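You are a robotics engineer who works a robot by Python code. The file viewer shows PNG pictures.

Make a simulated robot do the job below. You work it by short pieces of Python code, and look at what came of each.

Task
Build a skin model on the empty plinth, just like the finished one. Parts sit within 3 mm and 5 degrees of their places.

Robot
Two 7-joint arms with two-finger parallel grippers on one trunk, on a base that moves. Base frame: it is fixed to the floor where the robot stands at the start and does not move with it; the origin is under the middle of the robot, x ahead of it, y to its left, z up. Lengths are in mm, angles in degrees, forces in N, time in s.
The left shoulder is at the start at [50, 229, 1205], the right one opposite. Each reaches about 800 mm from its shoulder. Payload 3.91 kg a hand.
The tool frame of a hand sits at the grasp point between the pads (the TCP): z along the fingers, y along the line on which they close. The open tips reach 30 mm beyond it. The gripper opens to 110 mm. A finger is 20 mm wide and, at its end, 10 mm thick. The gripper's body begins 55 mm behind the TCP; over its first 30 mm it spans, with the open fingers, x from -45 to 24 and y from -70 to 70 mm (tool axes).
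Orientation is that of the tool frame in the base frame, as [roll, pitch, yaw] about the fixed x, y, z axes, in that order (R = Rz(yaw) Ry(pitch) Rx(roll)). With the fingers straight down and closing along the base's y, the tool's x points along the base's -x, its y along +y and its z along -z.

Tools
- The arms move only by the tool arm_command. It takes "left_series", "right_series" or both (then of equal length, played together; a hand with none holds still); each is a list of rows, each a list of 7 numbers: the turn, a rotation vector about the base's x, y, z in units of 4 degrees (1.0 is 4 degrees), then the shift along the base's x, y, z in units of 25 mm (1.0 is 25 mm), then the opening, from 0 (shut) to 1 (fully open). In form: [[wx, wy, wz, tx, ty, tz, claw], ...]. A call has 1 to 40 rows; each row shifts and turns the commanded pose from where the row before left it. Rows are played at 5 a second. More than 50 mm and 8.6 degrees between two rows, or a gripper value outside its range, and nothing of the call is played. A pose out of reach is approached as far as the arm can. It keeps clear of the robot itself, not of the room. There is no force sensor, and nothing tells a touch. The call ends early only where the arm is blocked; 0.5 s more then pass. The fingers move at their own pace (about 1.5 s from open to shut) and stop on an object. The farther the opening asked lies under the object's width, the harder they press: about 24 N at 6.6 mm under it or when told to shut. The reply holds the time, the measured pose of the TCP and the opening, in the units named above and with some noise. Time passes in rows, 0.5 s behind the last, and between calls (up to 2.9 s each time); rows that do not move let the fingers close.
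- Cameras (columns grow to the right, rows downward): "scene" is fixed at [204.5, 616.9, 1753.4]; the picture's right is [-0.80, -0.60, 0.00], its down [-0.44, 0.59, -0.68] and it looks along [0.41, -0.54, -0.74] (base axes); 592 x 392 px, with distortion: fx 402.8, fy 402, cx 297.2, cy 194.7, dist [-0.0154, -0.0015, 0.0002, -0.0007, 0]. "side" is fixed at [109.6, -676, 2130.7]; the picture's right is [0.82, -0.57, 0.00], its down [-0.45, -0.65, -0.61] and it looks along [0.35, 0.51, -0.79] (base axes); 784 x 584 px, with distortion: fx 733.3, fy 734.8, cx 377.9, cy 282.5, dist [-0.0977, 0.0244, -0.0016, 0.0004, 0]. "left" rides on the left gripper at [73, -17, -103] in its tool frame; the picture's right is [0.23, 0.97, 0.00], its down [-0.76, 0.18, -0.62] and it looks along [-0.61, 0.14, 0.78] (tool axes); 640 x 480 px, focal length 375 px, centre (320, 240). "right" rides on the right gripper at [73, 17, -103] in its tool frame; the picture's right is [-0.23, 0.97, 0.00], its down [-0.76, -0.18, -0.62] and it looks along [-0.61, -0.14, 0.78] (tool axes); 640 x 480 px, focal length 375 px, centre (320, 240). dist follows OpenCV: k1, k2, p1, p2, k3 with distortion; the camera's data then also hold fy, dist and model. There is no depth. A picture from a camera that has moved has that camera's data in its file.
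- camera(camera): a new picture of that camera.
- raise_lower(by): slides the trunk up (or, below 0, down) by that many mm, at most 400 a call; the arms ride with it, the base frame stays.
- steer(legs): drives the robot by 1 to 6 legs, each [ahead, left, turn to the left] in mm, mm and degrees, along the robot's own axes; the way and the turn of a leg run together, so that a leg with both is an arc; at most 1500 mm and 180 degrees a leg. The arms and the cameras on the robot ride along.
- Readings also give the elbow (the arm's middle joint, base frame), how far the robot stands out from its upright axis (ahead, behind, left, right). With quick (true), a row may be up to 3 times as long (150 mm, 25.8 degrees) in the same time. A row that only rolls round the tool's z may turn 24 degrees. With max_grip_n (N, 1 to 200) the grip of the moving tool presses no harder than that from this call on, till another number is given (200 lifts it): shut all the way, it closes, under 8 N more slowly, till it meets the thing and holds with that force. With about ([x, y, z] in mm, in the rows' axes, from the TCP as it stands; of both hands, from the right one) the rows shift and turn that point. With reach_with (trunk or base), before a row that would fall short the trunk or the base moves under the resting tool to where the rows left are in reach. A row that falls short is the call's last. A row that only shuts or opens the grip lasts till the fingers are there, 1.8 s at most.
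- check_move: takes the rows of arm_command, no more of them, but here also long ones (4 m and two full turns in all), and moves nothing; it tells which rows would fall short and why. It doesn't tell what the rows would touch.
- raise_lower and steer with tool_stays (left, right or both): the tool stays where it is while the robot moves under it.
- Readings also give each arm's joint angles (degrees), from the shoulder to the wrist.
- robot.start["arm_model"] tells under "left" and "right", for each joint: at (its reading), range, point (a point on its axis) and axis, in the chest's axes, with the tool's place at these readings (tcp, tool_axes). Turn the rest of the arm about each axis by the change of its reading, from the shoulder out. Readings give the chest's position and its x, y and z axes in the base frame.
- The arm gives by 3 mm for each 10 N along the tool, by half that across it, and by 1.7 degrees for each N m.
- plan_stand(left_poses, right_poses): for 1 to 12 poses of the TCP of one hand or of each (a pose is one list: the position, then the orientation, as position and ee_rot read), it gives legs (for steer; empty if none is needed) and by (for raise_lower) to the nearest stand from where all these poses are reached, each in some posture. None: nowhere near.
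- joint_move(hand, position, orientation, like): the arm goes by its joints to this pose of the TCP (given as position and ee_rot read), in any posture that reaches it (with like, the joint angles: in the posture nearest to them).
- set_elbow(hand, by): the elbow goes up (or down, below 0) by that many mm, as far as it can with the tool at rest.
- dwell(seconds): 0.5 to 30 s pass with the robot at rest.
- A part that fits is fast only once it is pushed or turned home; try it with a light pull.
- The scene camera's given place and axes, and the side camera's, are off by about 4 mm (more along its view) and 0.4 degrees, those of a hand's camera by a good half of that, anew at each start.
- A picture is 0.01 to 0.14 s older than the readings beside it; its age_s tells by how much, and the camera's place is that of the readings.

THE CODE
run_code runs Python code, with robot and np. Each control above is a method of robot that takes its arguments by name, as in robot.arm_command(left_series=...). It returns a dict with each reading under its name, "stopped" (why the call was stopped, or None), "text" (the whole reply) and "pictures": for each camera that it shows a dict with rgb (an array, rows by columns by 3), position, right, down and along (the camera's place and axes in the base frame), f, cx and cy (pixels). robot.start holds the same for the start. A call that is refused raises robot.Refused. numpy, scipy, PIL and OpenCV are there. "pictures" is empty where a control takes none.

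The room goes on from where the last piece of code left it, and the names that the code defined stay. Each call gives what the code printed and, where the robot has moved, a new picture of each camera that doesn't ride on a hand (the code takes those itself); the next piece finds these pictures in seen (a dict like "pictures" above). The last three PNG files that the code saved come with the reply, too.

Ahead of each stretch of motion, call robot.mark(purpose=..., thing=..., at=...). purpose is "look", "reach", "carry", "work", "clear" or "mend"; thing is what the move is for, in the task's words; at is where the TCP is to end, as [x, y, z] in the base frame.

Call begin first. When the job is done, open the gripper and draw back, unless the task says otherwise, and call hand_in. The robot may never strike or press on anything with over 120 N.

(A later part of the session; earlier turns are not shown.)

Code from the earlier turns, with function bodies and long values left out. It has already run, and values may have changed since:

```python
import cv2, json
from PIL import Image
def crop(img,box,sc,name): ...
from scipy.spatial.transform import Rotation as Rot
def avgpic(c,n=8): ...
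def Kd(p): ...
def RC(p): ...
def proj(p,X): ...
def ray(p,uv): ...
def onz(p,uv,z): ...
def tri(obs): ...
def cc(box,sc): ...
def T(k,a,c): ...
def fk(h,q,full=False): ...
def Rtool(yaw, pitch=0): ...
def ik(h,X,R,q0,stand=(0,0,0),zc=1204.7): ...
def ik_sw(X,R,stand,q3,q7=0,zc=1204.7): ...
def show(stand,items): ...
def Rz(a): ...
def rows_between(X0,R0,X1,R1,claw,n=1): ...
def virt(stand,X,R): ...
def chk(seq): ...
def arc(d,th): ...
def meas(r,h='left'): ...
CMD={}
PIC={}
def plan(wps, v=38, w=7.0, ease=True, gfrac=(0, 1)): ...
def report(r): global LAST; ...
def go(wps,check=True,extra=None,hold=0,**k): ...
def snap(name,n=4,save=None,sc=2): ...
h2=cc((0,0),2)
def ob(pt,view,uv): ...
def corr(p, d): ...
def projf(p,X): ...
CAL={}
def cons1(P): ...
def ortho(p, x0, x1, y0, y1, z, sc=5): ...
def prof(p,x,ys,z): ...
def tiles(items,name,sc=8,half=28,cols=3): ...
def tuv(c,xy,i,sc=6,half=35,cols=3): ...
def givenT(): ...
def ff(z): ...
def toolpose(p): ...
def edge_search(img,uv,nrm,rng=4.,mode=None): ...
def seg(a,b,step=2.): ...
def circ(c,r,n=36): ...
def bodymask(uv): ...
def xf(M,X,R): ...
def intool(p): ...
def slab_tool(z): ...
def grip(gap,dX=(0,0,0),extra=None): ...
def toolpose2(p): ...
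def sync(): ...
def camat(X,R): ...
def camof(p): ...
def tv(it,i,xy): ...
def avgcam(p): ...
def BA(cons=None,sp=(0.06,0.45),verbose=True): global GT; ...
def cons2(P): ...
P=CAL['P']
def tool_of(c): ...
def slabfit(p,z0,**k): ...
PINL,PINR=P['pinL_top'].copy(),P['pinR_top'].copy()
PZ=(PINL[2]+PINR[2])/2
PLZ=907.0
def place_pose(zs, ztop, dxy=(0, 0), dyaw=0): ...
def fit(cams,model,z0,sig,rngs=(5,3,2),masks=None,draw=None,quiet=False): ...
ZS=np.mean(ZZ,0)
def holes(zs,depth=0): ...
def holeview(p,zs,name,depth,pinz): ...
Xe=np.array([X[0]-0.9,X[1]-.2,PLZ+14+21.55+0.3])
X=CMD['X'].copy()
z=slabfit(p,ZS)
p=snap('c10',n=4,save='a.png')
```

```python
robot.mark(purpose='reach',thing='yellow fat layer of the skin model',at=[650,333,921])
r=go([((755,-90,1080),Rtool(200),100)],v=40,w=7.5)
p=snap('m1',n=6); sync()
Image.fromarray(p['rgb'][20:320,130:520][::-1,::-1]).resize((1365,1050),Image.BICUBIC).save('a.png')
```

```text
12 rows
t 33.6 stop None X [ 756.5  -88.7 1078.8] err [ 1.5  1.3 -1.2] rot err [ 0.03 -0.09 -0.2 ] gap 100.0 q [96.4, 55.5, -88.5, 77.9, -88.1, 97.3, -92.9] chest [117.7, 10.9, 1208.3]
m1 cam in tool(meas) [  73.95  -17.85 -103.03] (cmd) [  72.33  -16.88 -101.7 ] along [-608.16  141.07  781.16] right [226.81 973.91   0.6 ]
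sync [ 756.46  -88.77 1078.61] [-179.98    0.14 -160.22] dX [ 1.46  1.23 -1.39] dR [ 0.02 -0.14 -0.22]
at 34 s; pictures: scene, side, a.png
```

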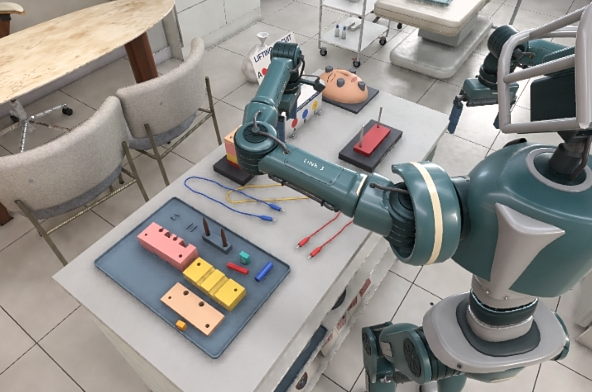

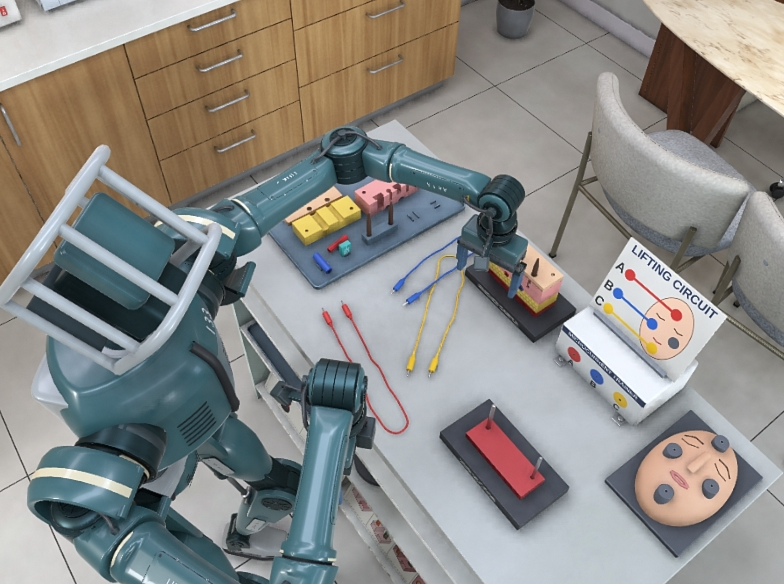

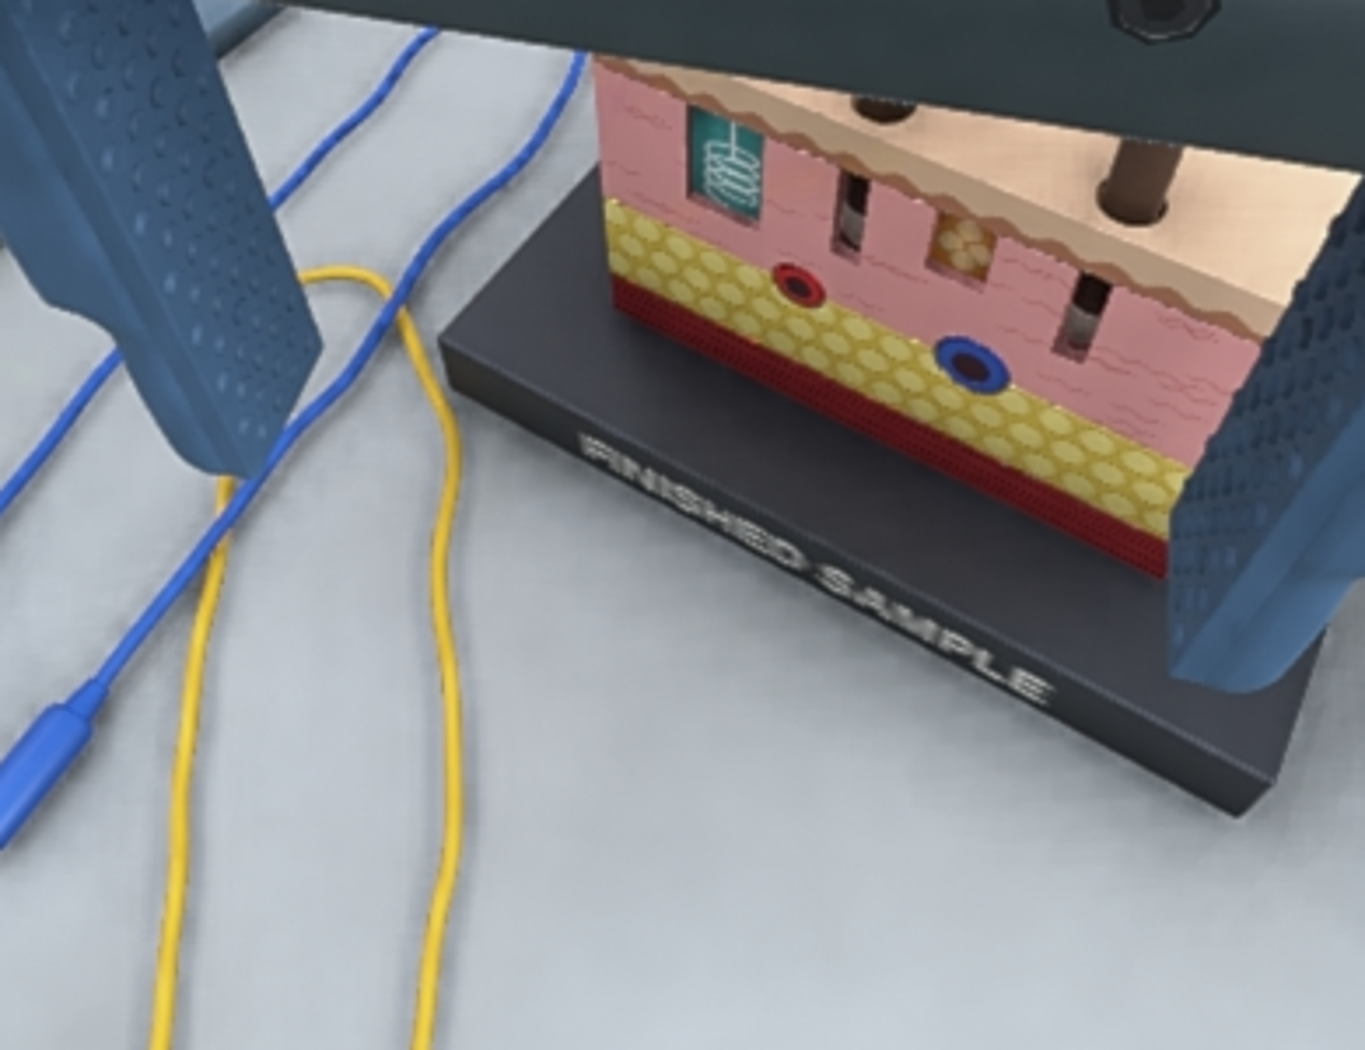

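```python
def planeview(c,O,U,V,u0,u1,v0,v1,sc):
    us=np.arange(u0,u1,1/sc); vs=np.arange(v1,v0,-1/sc); Ug,Vg=np.meshgrid(us,vs)
    uv=projf(c,np.array(O)+Ug.reshape(-1,1)*np.array(U)+Vg.reshape(-1,1)*np.array(V))
    return cv2.remap(c['rgb'],uv[:,0].reshape(Ug.shape).astype('f4'),uv[:,1].reshape(Ug.shape).astype('f4'),cv2.INTER_CUBIC)
U=np.array([np.cos(np.radians(-88.9)),np.sin(np.radians(-88.9)),0])
im=planeview(camof(PIC['m1']),P['m_FLb'],U,[0,0,1],-10,160,-10,110,8)
for u in range(0,151,10): cv2.line(im,((u+10)*8,0),((u+10)*8,15),(255,255,0),1)
for v in range(0,101,10): cv2.line(im,(0,(110-v)*8),(15,(110-v)*8),(255,255,0),1)
Image.fromarray(im).save('b.png')
r=go([((700,90,1075),Rtool(190),90),((618,268,1005),Rtool(181),76)],v=40)
p=snap('y1',n=6,save='a.png'); sync()
```

```text
12 rows
t 36.4 stop None X [ 616.8  267.6 1005.6] err [-1.2 -0.4  0.6] rot err [ 0.  -0.1 -0. ] gap 77.0 q [96.3, 127.8, -94.1, 122.5, -92.8, 92.7, -139.4] chest [117.8, 12.7, 1202.2]
y1 cam in tool(meas) [  72.35  -18.24 -103.53] (cmd) [  73.74  -18.62 -104.  ] along [-605.77  139.83  783.26] right [228.65 973.54   3.  ]
sync [ 617.38  267.27 1005.53] [-179.89    0.06 -178.97] dX [-0.62 -0.73  0.53] dR [-0.11 -0.06  0.03]
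at 36 s; pictures: scene, side, b.png, a.png
```

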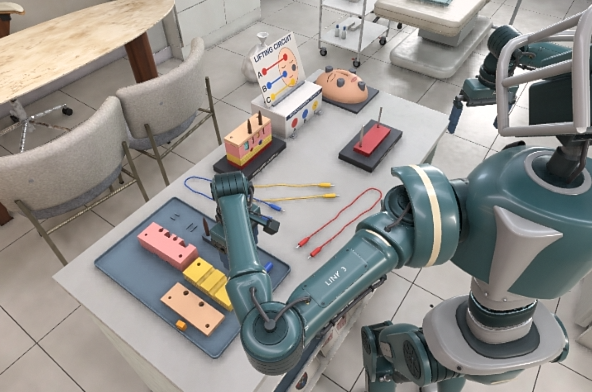

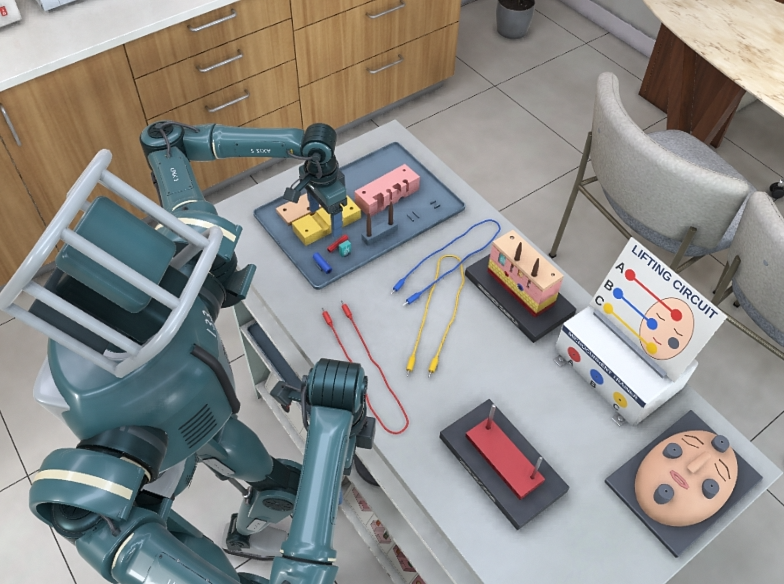

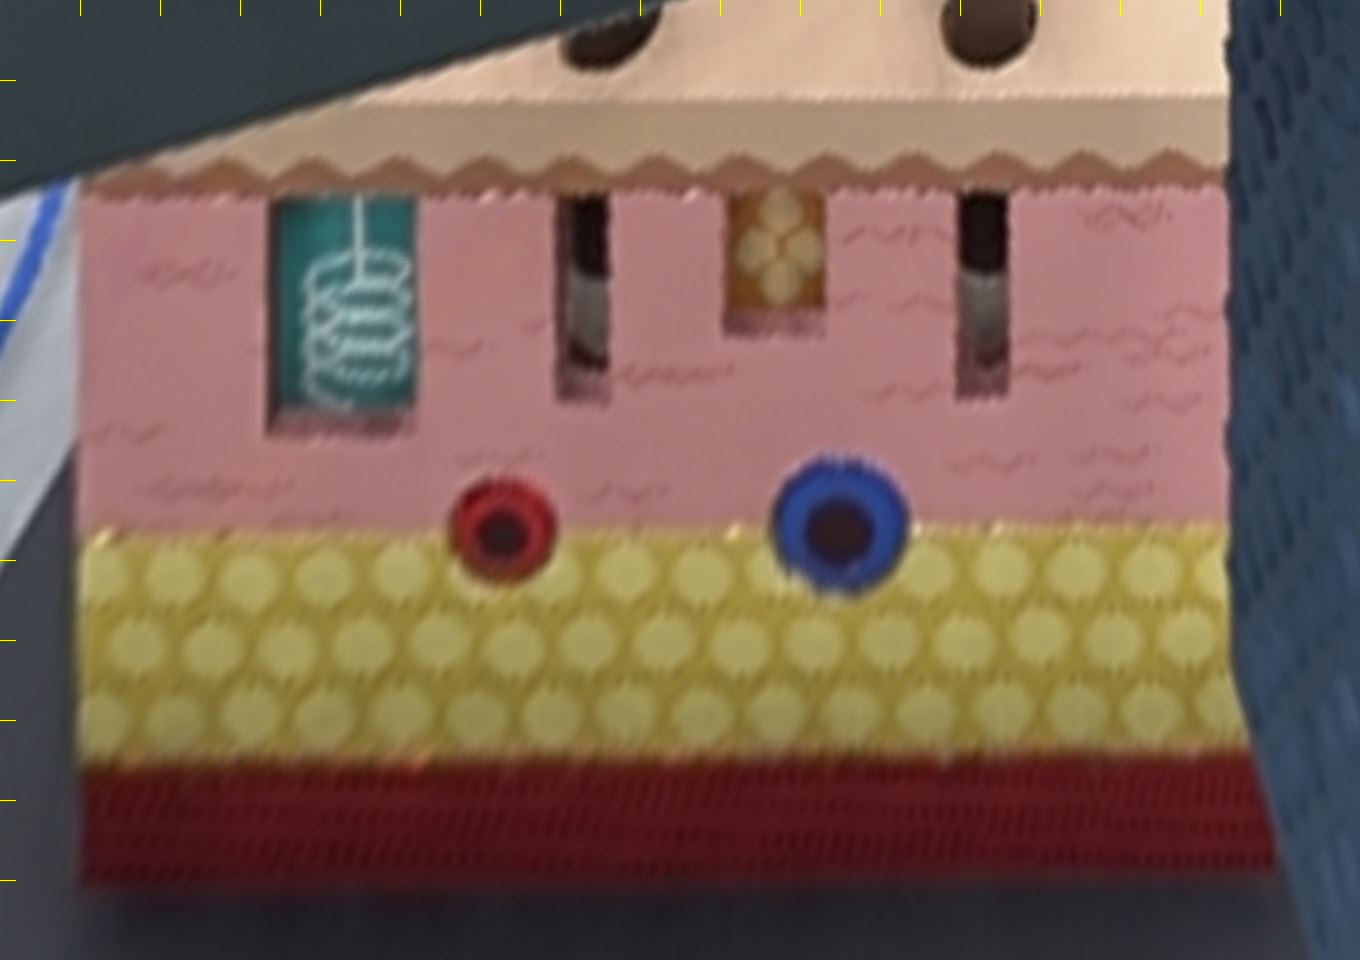

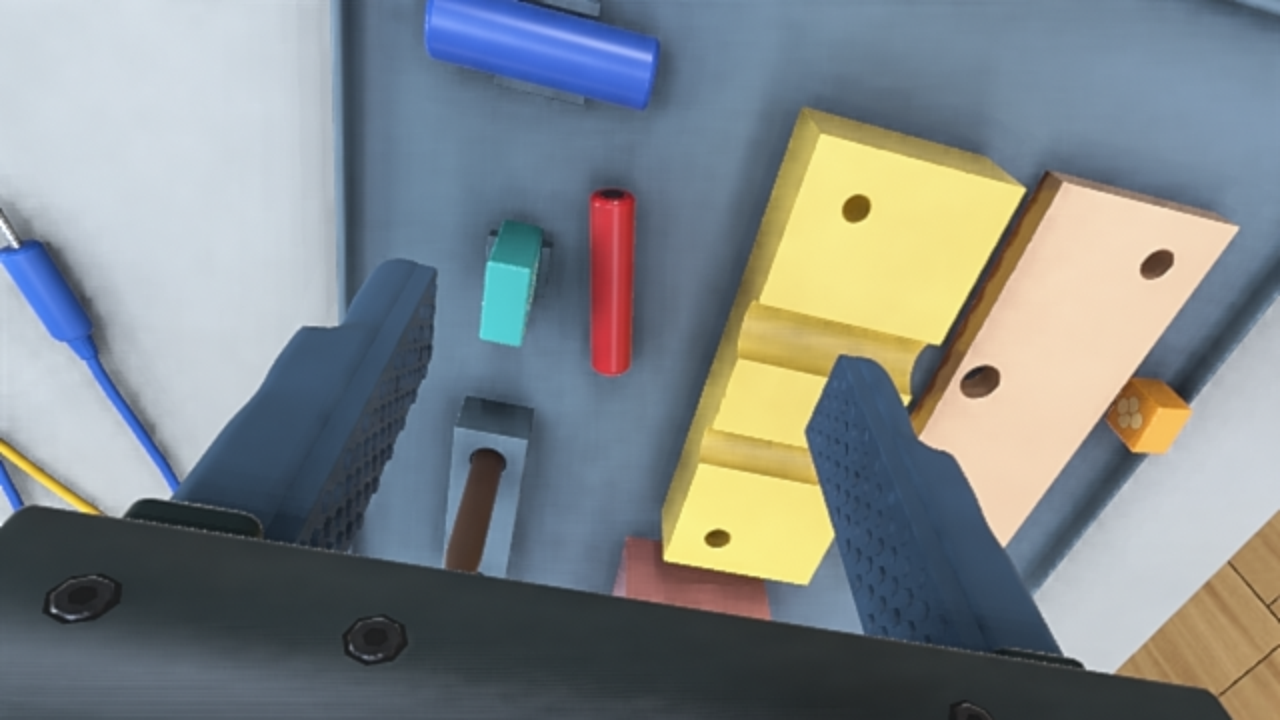

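```python
def slab_world(z):
    x,y,h,yaw,r1,r2,side=z
    M=np.vstack([seg((-75,-28,0),(75,-28,0)),seg((-75,28,0),(75,28,0)),seg((75,-28,0),(75,28,0)),seg((-75,-28,0),(-75,28,0)),circ((60,-12,0),r1),circ((-60,-12,0),r2)])
    return xf(M,np.array([x,y,h]),Rtool(yaw))
zy=fit([camof(PIC['y1'])],slab_world,[655.5,333,913.3,180.6,3.75,4.6,0],[4,4,3,2,0,0,0],rngs=(4,3,2),draw='b.png')
zy1=fit([camof(PIC['t1'])],slab_world,[655.5,333,913.3,180.6,3.75,4.6,0],[4,4,3,2,0,0,0],rngs=(4,3,2))
YG=zy[:3]+Rtool(zy[3])@[3.5,0,0]; print(YG)
robot.mark(purpose='reach',thing='yellow fat layer of the skin model',at=[float(YG[0]),float(YG[1]),float(YG[2]+13)])
r=go([((YG[0]-6,YG[1]-8,YG[2]+66),Rtool(zy[3]),70),((YG[0],YG[1],YG[2]+42),Rtool(zy[3]),66)],v=26)
p=snap('y2',n=4,save='a.png'); sync()
z=fit([camof(p)],slab_world,zy,[4,4,3,2,0,0,0],rngs=(6,3,2))
```

```text
fit [655.45 332.8  913.1  180.42   3.75   4.6    0.  ] +- [0.08 0.08 0.17 0.05 0.   0.   0.  ] n [256] med 0.12
fit [651.41 331.2  919.37 180.69   3.75   4.6    0.  ] +- [0.29 0.1  0.48 0.09 0.   0.   0.  ] n [186] med 0.21
[651.95 332.77 913.1 ]
6 rows
t 38.0 stop None X [653.1 332.1 954.8] err [ 1.15 -0.67 -0.3 ] rot err [0.2  0.4  0.18] gap 66.5 q [99.9, 127.7, -105.1, 106.9, -97.9, 85.2, -154.2] chest [117.4, 9.4, 1208.5]
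y2 cam in tool(meas) [  74.    -16.87 -102.75] (cmd) [  72.08  -18.15 -102.9 ] along [-607.62  142.28  781.38] right [227.25 973.84  -0.61]
sync [652.97 332.61 954.46] [ 179.79   -0.38 -179.41] dX [ 1.02 -0.17 -0.64] dR [0.21 0.38 0.17]
fit [656.54 332.92 913.14 180.47   3.75   4.6    0.  ] +- [0.08 0.03 0.13 0.04 0.   0.   0.  ] n [187] med 0.09
at 38 s; pictures: scene, side, b.png, a.png
```

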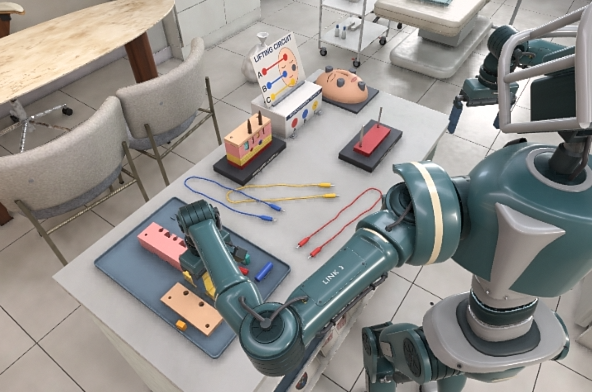

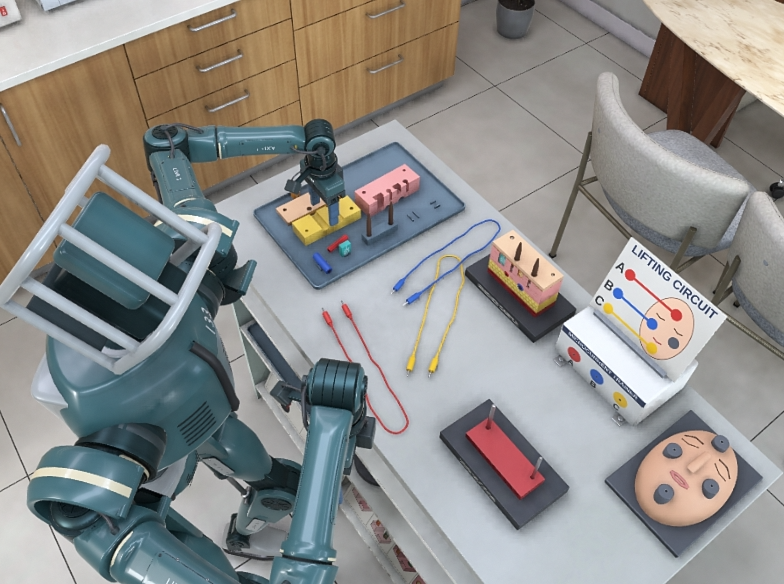

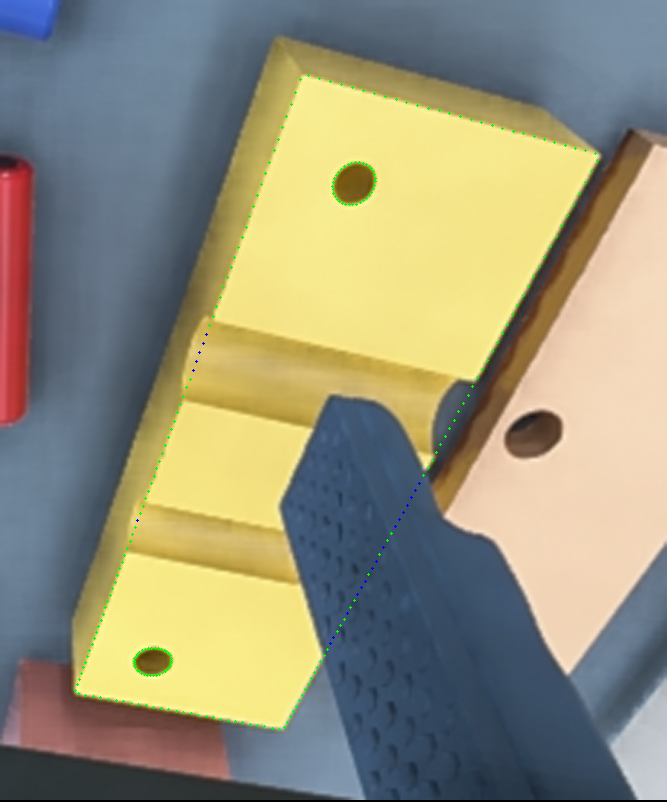

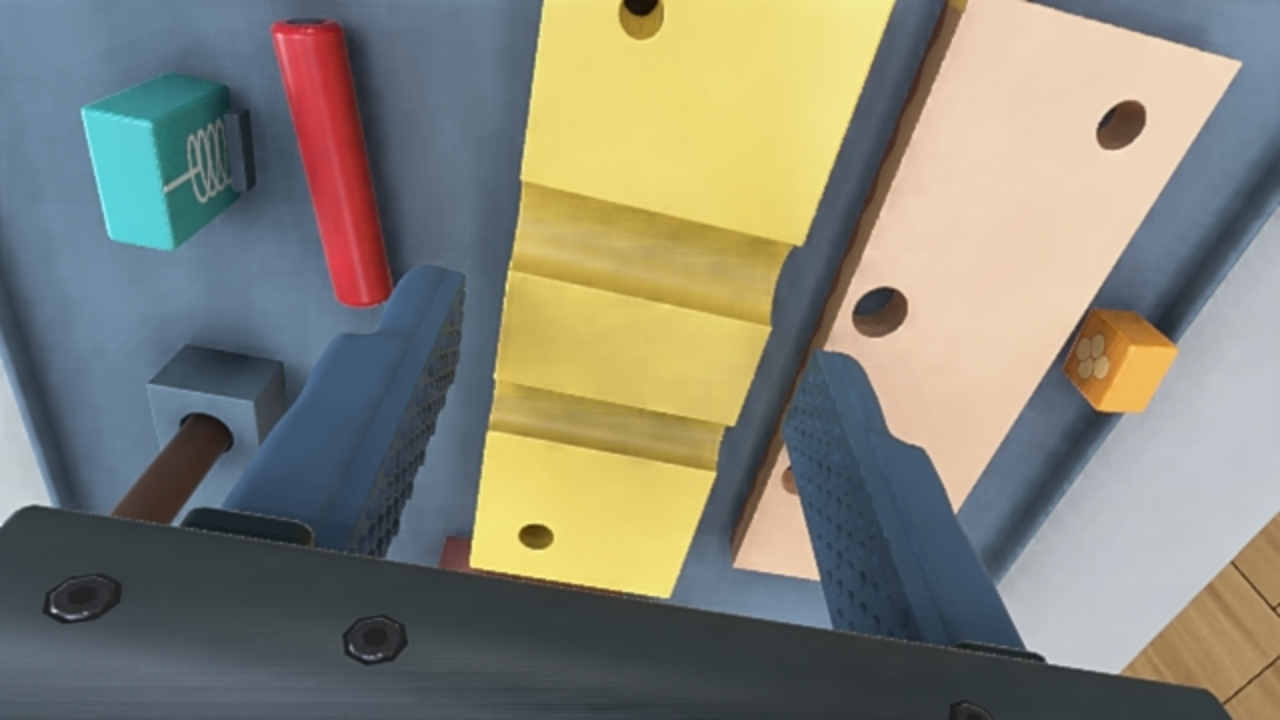

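```python
YG=z[:3]+Rtool(z[3])@[3.8,0,0]
r=go([((YG[0],YG[1],YG[2]+13),Rtool(z[3]),65)],v=14)
r=grip(0)
p=snap('y3',n=4,save='a.png'); ZY=slabfit(p,[-3.8,0,13,0,0,0,3.75,4.6,12],draw='b.png'); sync()
```

```text
5 rows
t 39.4 stop None X [652.1 332.3 925.2] err [-0.64 -0.58 -0.94] rot err [ 0.1  -0.4  -0.37] gap 65.5 q [99.7, 127.3, -110.3, 106.2, -99.5, 79.4, -154.4] chest [117.5, 9.4, 1208.4]
t 40.4 stop None X [652.2 332.4 925.2] err [-0.54 -0.48 -0.94] rot err [ 0.2  -0.4  -0.37] gap 55.9 q [99.6, 127.3, -110.3, 106.2, -99.6, 79.4, -154.3] chest [117.5, 9.4, 1208.4]
y3 cam in tool(meas) [  74.21  -18.61 -103.89] (cmd) [  75.6   -18.97 -102.36] along [-605.61  141.9   782.95] right [226.67 974.01  -1.18]
fit [-3.87 -0.2  13.24  0.    0.53 -0.28  3.69  4.6  12.  ] +- [0.06 0.04 0.17 0.   0.22 0.05 0.04 1.   0.  ] n [139] med 0.15
sync [651.84 332.02 925.33] [ 179.79    0.34 -179.92] dX [-0.9  -0.87 -0.81] dR [ 0.21 -0.34 -0.39]
at 40 s; pictures: scene, side, a.png, b.png
```

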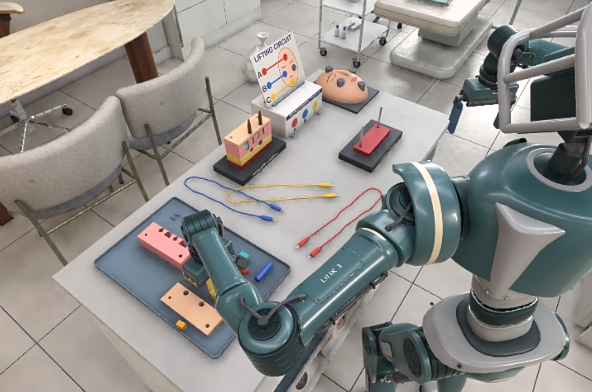

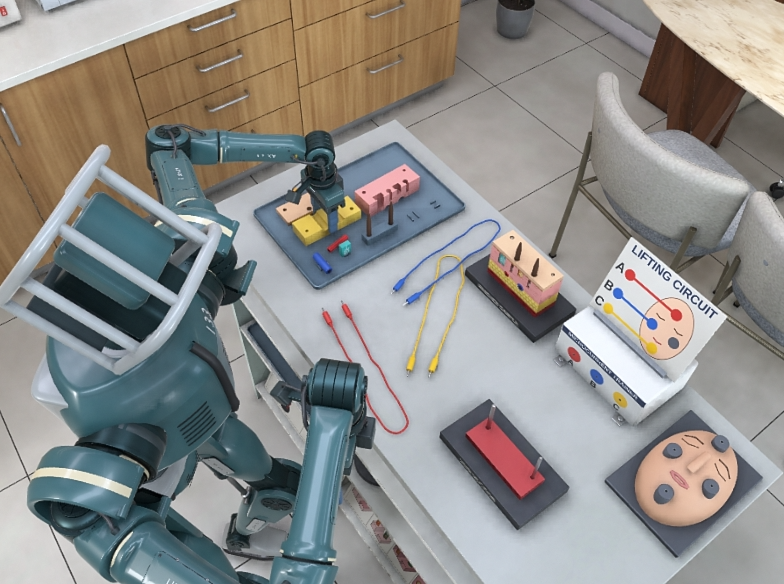

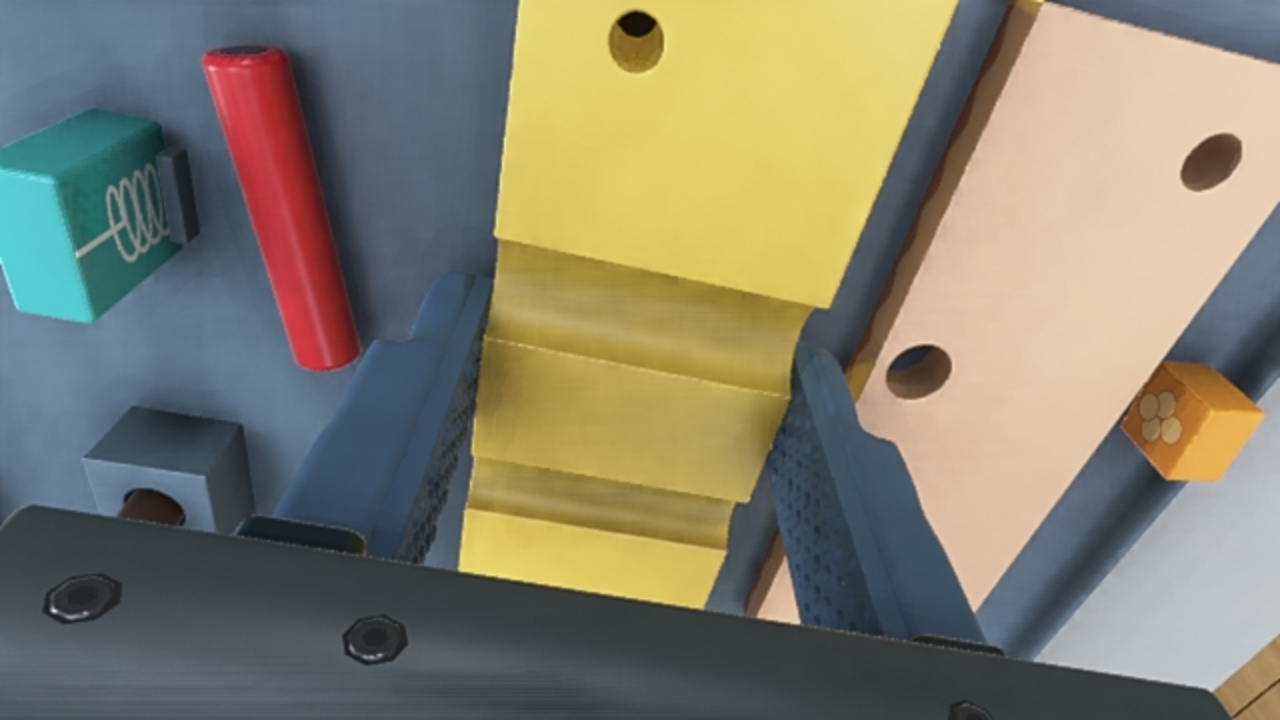

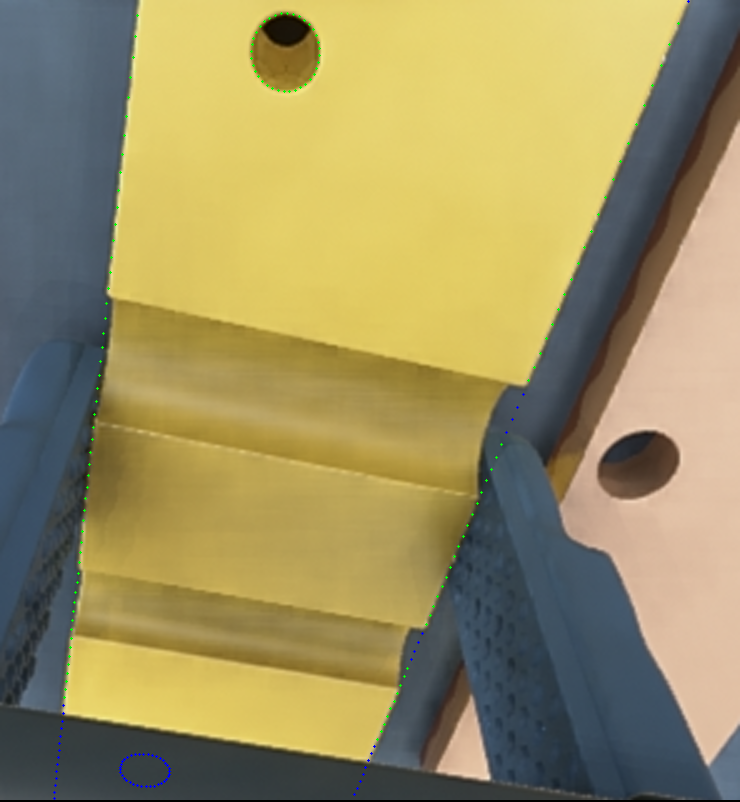

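```python
est=[onz(camof(PIC['c4']),cc((285,5),14)(368,274),PZ)[0]]
h=holes(ZS)[0]; u0=np.round(projf(CAL['T'],h)[0]).astype(int)-30; HVr=cc(u0,14)
est.append(onz(camof(PIC['c5']),HVr(428,281),PZ)[0]); est.append(onz(camof(PIC['c6']),HVr(466,374),PZ)[0])
c=camof(PIC['c7']); print([onz(c,h2(609,333),zz)[0] for zz in(1003,1004,1005)], onz(c,h2(624,62),922.5))
print(np.array(est), 'L',onz(camof(PIC['c10']),h2(564,463),PZ))
off=np.mean(est,0)[:2]-PINR[:2]; print(off)
PZ=1004.2
Xt,Rt=place_pose(ZY,PZ+28.5+5,dxy=off); print(Xt)
robot.mark(purpose='carry',thing='yellow fat layer of the skin model',at=[float(Xt[0]),float(Xt[1]),964])
X=CMD['X']
r=go([(X+[-1,0,45],None,0),((650,270,1052),Rtool(187),0),((640,-40,1075),Rtool(230),0),(Xt+[2,25,14],Rt,0),(Xt,Rt,0)],v=38)
p=snap('y4',n=6); sync(); ZY=slabfit(p,ZY); HV=holeview(p,ZY,'a.png',28.5,33.5)
Xt,Rt=place_pose(ZY,PZ+28.5+5,dxy=off); print(Xt-CMD['X'],Rot.from_matrix(Rt@CMD['R'].T).as_rotvec(degrees=True))
Image.fromarray(p['rgb'][:360]).resize((1280,720),Image.BICUBIC).save('b.png')
```

```text
[array([ 620.32, -405.68, 1003.  ]), array([ 620.41, -406.2 , 1004.  ]), array([ 620.49, -406.72, 1005.  ])] [[ 620.81 -407.68  922.5 ]]
[[ 620.04 -405.79 1003.72]
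 [ 620.75 -406.48 1003.72]
 [ 620.72 -407.07 1003.72]] L [[ 618.33 -288.36 1003.72]]
[0.61 0.03]
[ 607.36 -350.63 1050.9 ]
23 rows
t 45.4 stop None X [ 607.2 -349.  1051.8] err [-0.16  1.63  0.9 ] rot err [-0.22 -0.21 -0.07] gap 55.9 q [93.4, 9.5, -88.4, 48.7, -89.1, 94.2, -5.3] chest [119.2, 10.9, 1202.2]
y4 cam in tool(meas) [  76.45  -18.45 -103.04] (cmd) [  74.43  -17.86 -104.29] along [-609.4   140.91  780.31] right [229.06 973.37   2.9 ]
sync [ 607.59 -350.23 1051.67] [-179.72    0.39  -89.35] dX [0.23 0.4  0.77] dR [-0.13 -0.28 -0.02]
fit [-3.9  -0.11 13.55  0.    0.64 -0.31  3.67  4.6  12.  ] +- [0.06 0.05 0.17 0.   0.22 0.06 0.04 1.   0.  ] n [142] med 0.15
[-0.14 -0.47 -0.46] [ 0.24  0.29 -0.  ]
at 45 s; pictures: scene, side, a.png, b.png
```

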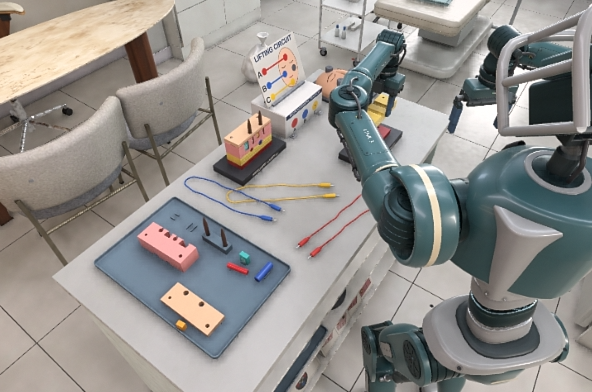

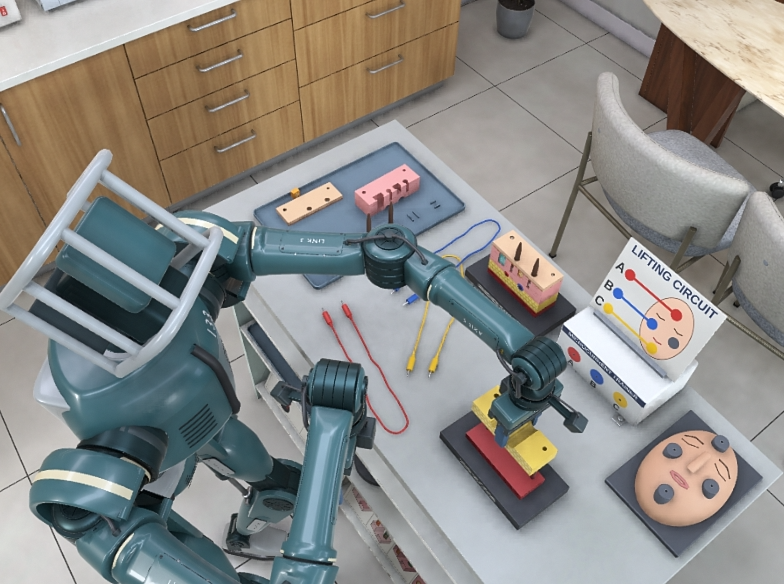

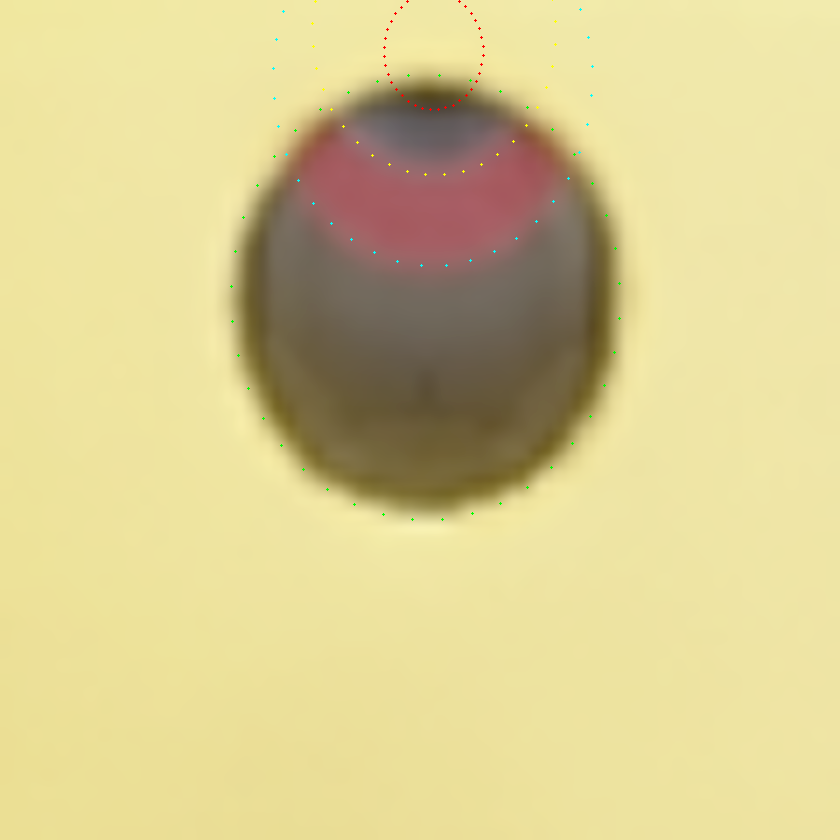

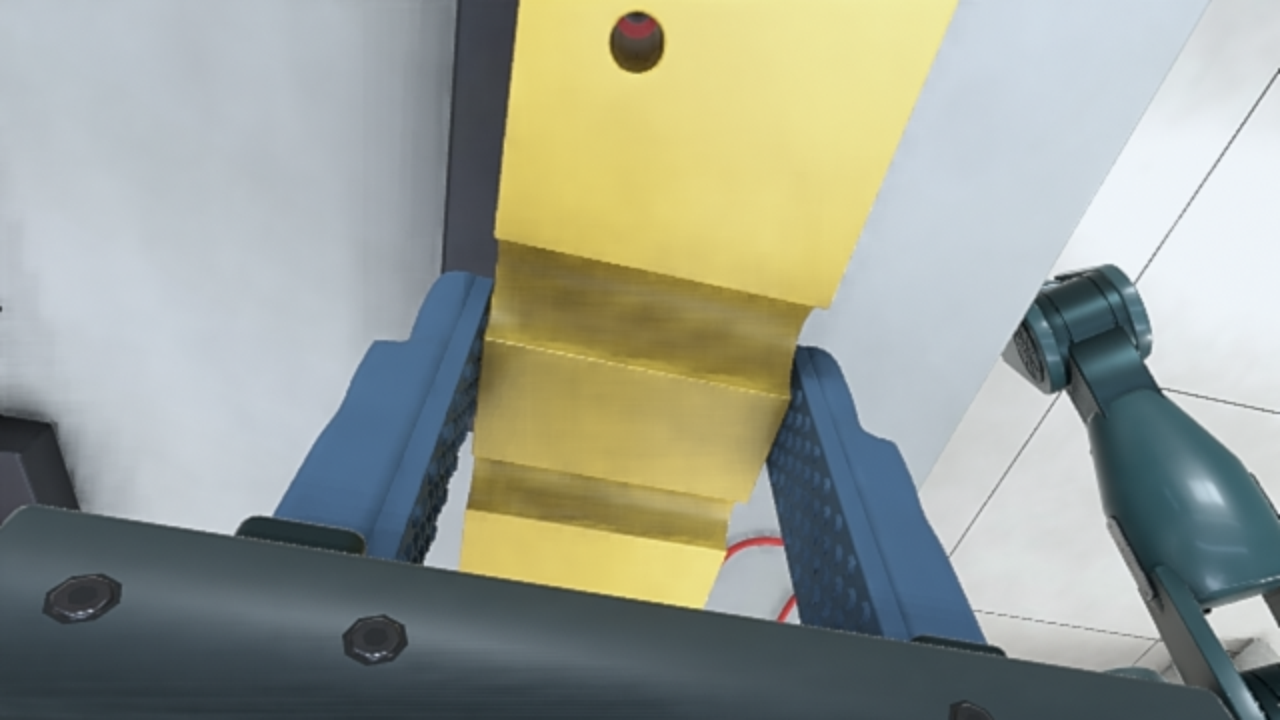

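```python
r=go([(CMD['X']+[0,-.15,-20],None,0)],v=5)
p=snap('y5',n=4); z=slabfit(p,ZY); sync(); HV=holeview(p,z,'a.png',28.5,14)
```

```text
7 rows
t 47.0 stop None X [ 607.1 -349.7 1031.7] err [-0.49  0.68  0.03] rot err [-0.09  0.08 -0.05] gap 55.9 q [91.7, 9.9, -89.0, 49.5, -89.8, 92.4, -5.0] chest [119.2, 11.0, 1202.2]
y5 cam in tool(meas) [  74.23  -16.38 -102.93] (cmd) [  73.39  -15.98 -103.06] along [-609.7   141.1   779.92] right [227.24 973.74   1.51]
fit [-3.88 -0.09 13.61  0.    0.73 -0.34  3.68  4.6  12.  ] +- [0.06 0.05 0.17 0.   0.22 0.06 0.04 1.   0.  ] n [141] med 0.18
sync [ 606.42 -349.81 1031.54] [-179.76    0.4   -89.41] dX [-1.16  0.57 -0.13] dR [ 0.    0.04 -0.05]
at 47 s; pictures: scene, side, a.png
```

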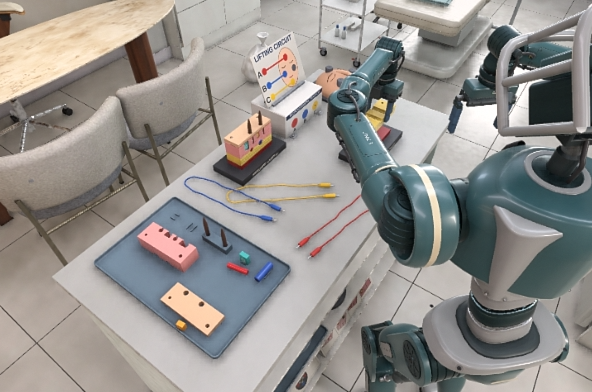

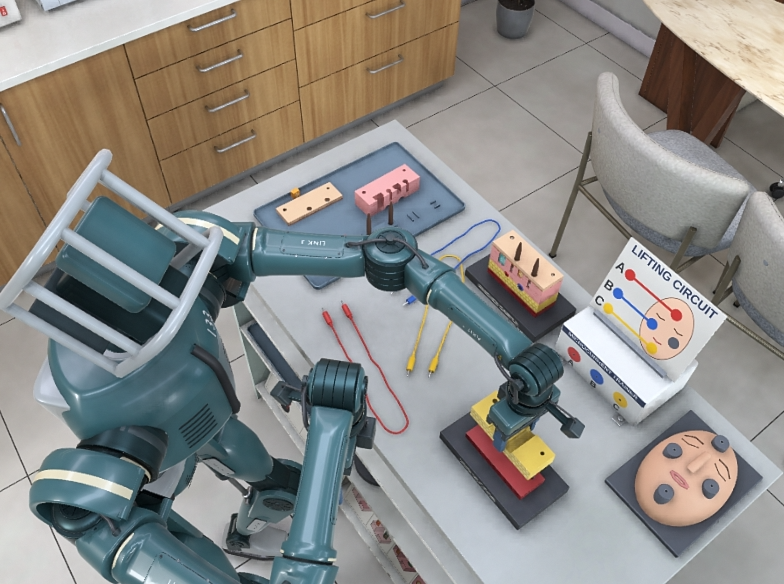

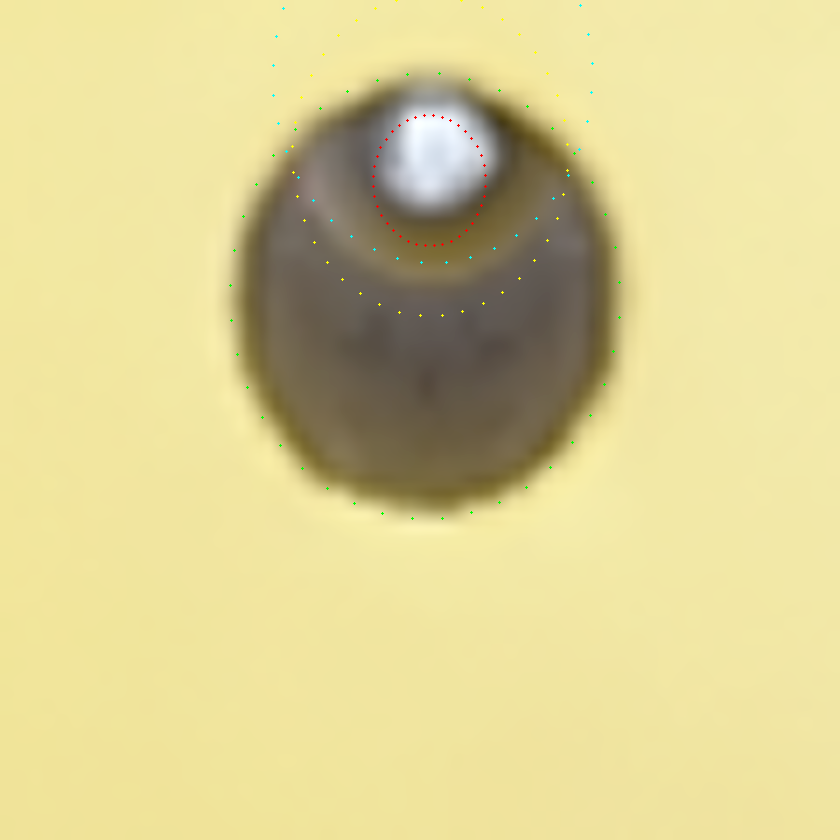

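```python
X=CMD['X']; Xe=np.array([X[0]+.1,X[1]-.45,963.4])
r=go([([Xe[0],Xe[1],X[2]-12],None,0),(Xe,None,0)],v=12)
p=snap('y6',n=4,save='a.png'); z=slabfit(p,ZY); sync()
```

```text
8 rows
t 48.9 stop None X [ 607.4 -351.5  964.1] err [ 0.88 -1.24  0.7 ] rot err [-0.1   0.13  0.01] gap 55.9 q [85.5, 9.3, -91.1, 48.3, -92.3, 86.0, -5.6] chest [119.1, 11.0, 1202.2]
y6 cam in tool(meas) [  73.15  -17.41 -103.05] (cmd) [  74.22  -18.53 -103.84] along [-608.71  140.15  780.95] right [226.53 974.03   1.71]
fit [-3.94 -0.11 13.42  0.    0.67 -0.32  3.91  4.6  12.  ] +- [0.1  0.05 0.17 0.   0.23 0.06 0.07 1.   0.  ] n [131] med 0.19
sync [ 607.29 -351.13  963.94] [-179.85    0.35  -89.43] dX [ 0.77 -0.87  0.54] dR [-0.04  0.08 -0.02]
at 49 s; pictures: scene, side, a.png
```

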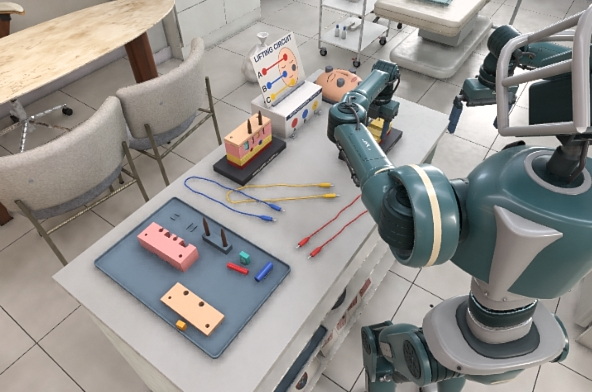

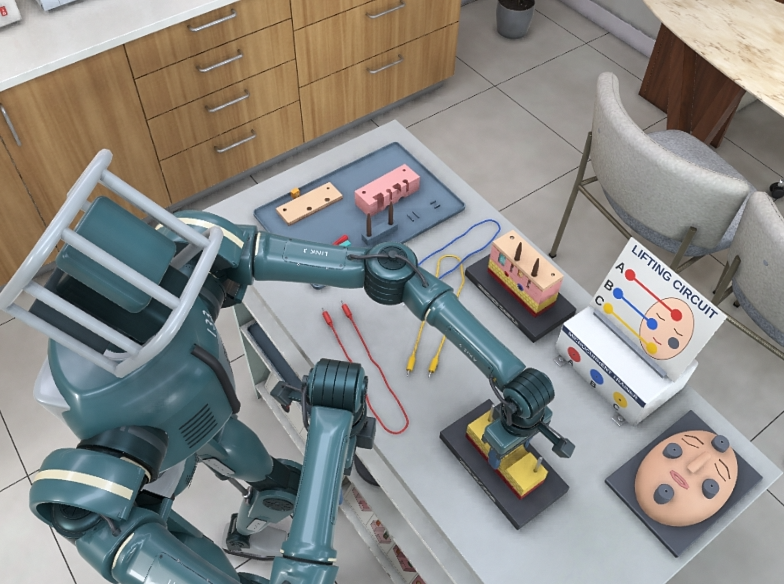

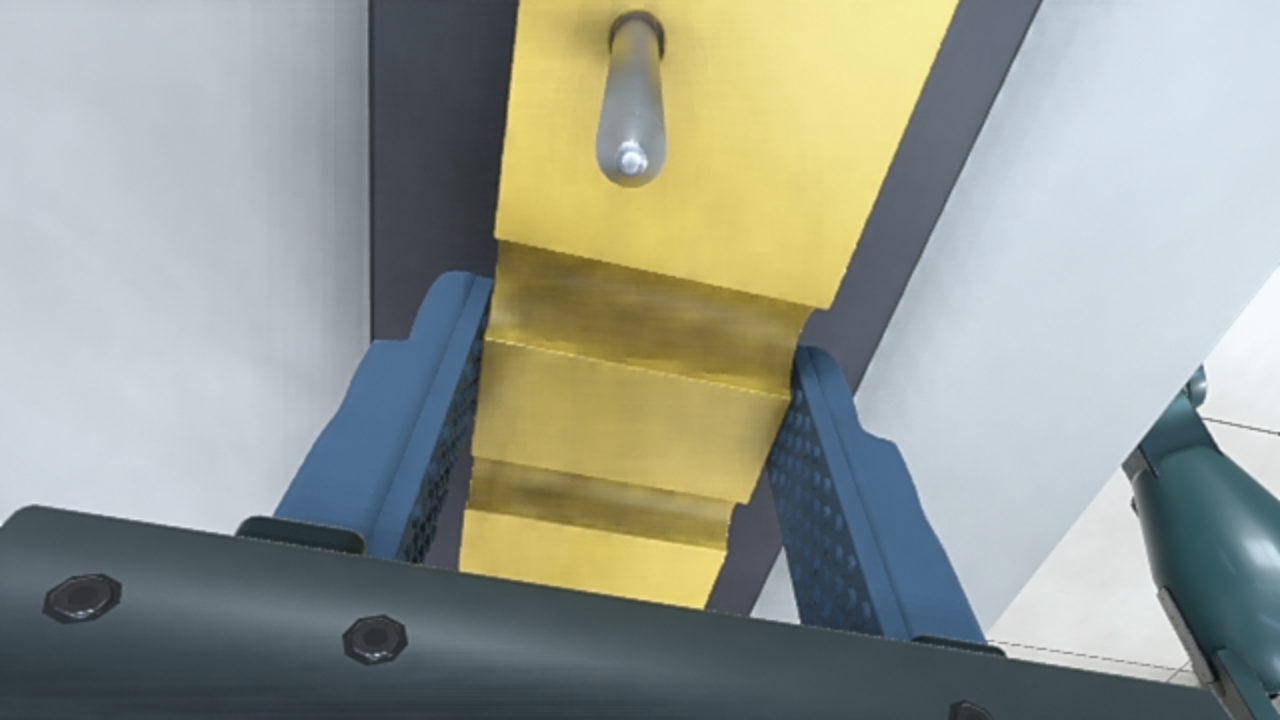

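```python
def cyl_model(C):
    def m(z):
        x,y,h,yaw,r,L=z; a=np.array([np.cos(np.radians(yaw)),np.sin(np.radians(yaw)),0]); c=np.array([x,y,h])
        v=C-c; v=v-a*(v@a); D=np.linalg.norm(v); v/=D; w=np.cross(a,v); ca=r/D; sa=np.sqrt(1-ca*ca); out=[]
        for s in(-1,1):
            o=c+r*(ca*v+s*sa*w); t=np.linspace(-.45,.45,24)[:,None]*L; out.append(np.c_[o+t*a,np.tile(a,(24,1))])
        for s in(-1,1):
            e=c+s*L/2*a; vis=(C-e)@a*s>0
            th=np.linspace(-1.0,1.0,14)+(np.pi if vis else 0)
            out.append(np.c_[e+(r-.6)*(np.cos(th)[:,None]*v+np.sin(th)[:,None]*w),-np.sin(th)[:,None]*v+np.cos(th)[:,None]*w])
        return np.vstack(out)
    return m
FL=885.0
c=camof(PIC['y2']); print(onz(c,[h2(308,25),h2(362,298)],FL+6))
for nm in('y1','y2','y3'):
    c=camof(PIC[nm]); zv=fit([c],cyl_model(c['position']),[642,263.5,FL+6,13.5,6,56],[4,4,0,4,1,3],rngs=(7,4,2),draw='a.png' if nm=='y2' else None)
c=camof(PIC['y1']); print(onz(c,[h2(427,25),h2(657,73)],FL+8))
zb=fit([c],cyl_model(c['position']),[581,233,FL+8,91,8,56],[4,4,0,4,1,3],rngs=(7,4,2),draw='b.png')
print('rim',onz(c,[h2(333,10),h2(345,10),h2(337,250),h2(349,250)],893))
# grooves on the placed slab
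z=slabfit(PIC['y6'],ZY,quiet=True); Rs=Rot.from_euler('xyz',z[3:6],degrees=True).as_matrix()
G=onz(intool(PIC['y6']),[h2(498,238),h2(828,309),h2(486,339),h2(788,397),h2(475,458),h2(748,503),h2(467,509),h2(725,550)],z[2]); print((G-z[:3])@Rs)
```

```text
[[615.97 259.68 891.  ]
 [670.82 270.49 891.  ]]
fit [643.31 265.59 891.    12.58   6.4   52.56] +- [0.13 0.08 0.   0.3  0.08 0.28] n [76] med 0.21
fit [643.18 265.28 891.    12.42   6.57  54.68] +- [0.07 0.05 0.   0.2  0.05 0.15] n [76] med 0.13
fit [641.67 265.08 891.    12.34   6.55  55.16] +- [0.06 0.04 0.   0.17 0.04 0.13] n [76] med 0.09
[[585.05 205.61 893.  ]
 [581.33 263.63 893.  ]]
fit [582.3  234.49 893.    91.36   8.89  55.78] +- [0.1  0.1  0.   0.32 0.09 0.2 ] n [59] med 0.21
rim [[587.49 183.02 893.  ]
 [586.76 185.88 893.  ]
 [649.68 183.95 893.  ]
 [648.81 187.39 893.  ]]
[[ 28.8  -27.41   0.34]
 [ 28.93  28.03   0.34]
 [ 10.55 -27.55   0.12]
 [ 10.93  27.41   0.13]
 [-15.74 -27.15  -0.18]
 [-14.97  28.15  -0.18]
 [-29.26 -27.6   -0.34]
 [-28.73  27.42  -0.34]]
at 49 s; pictures: a.png, b.png
```

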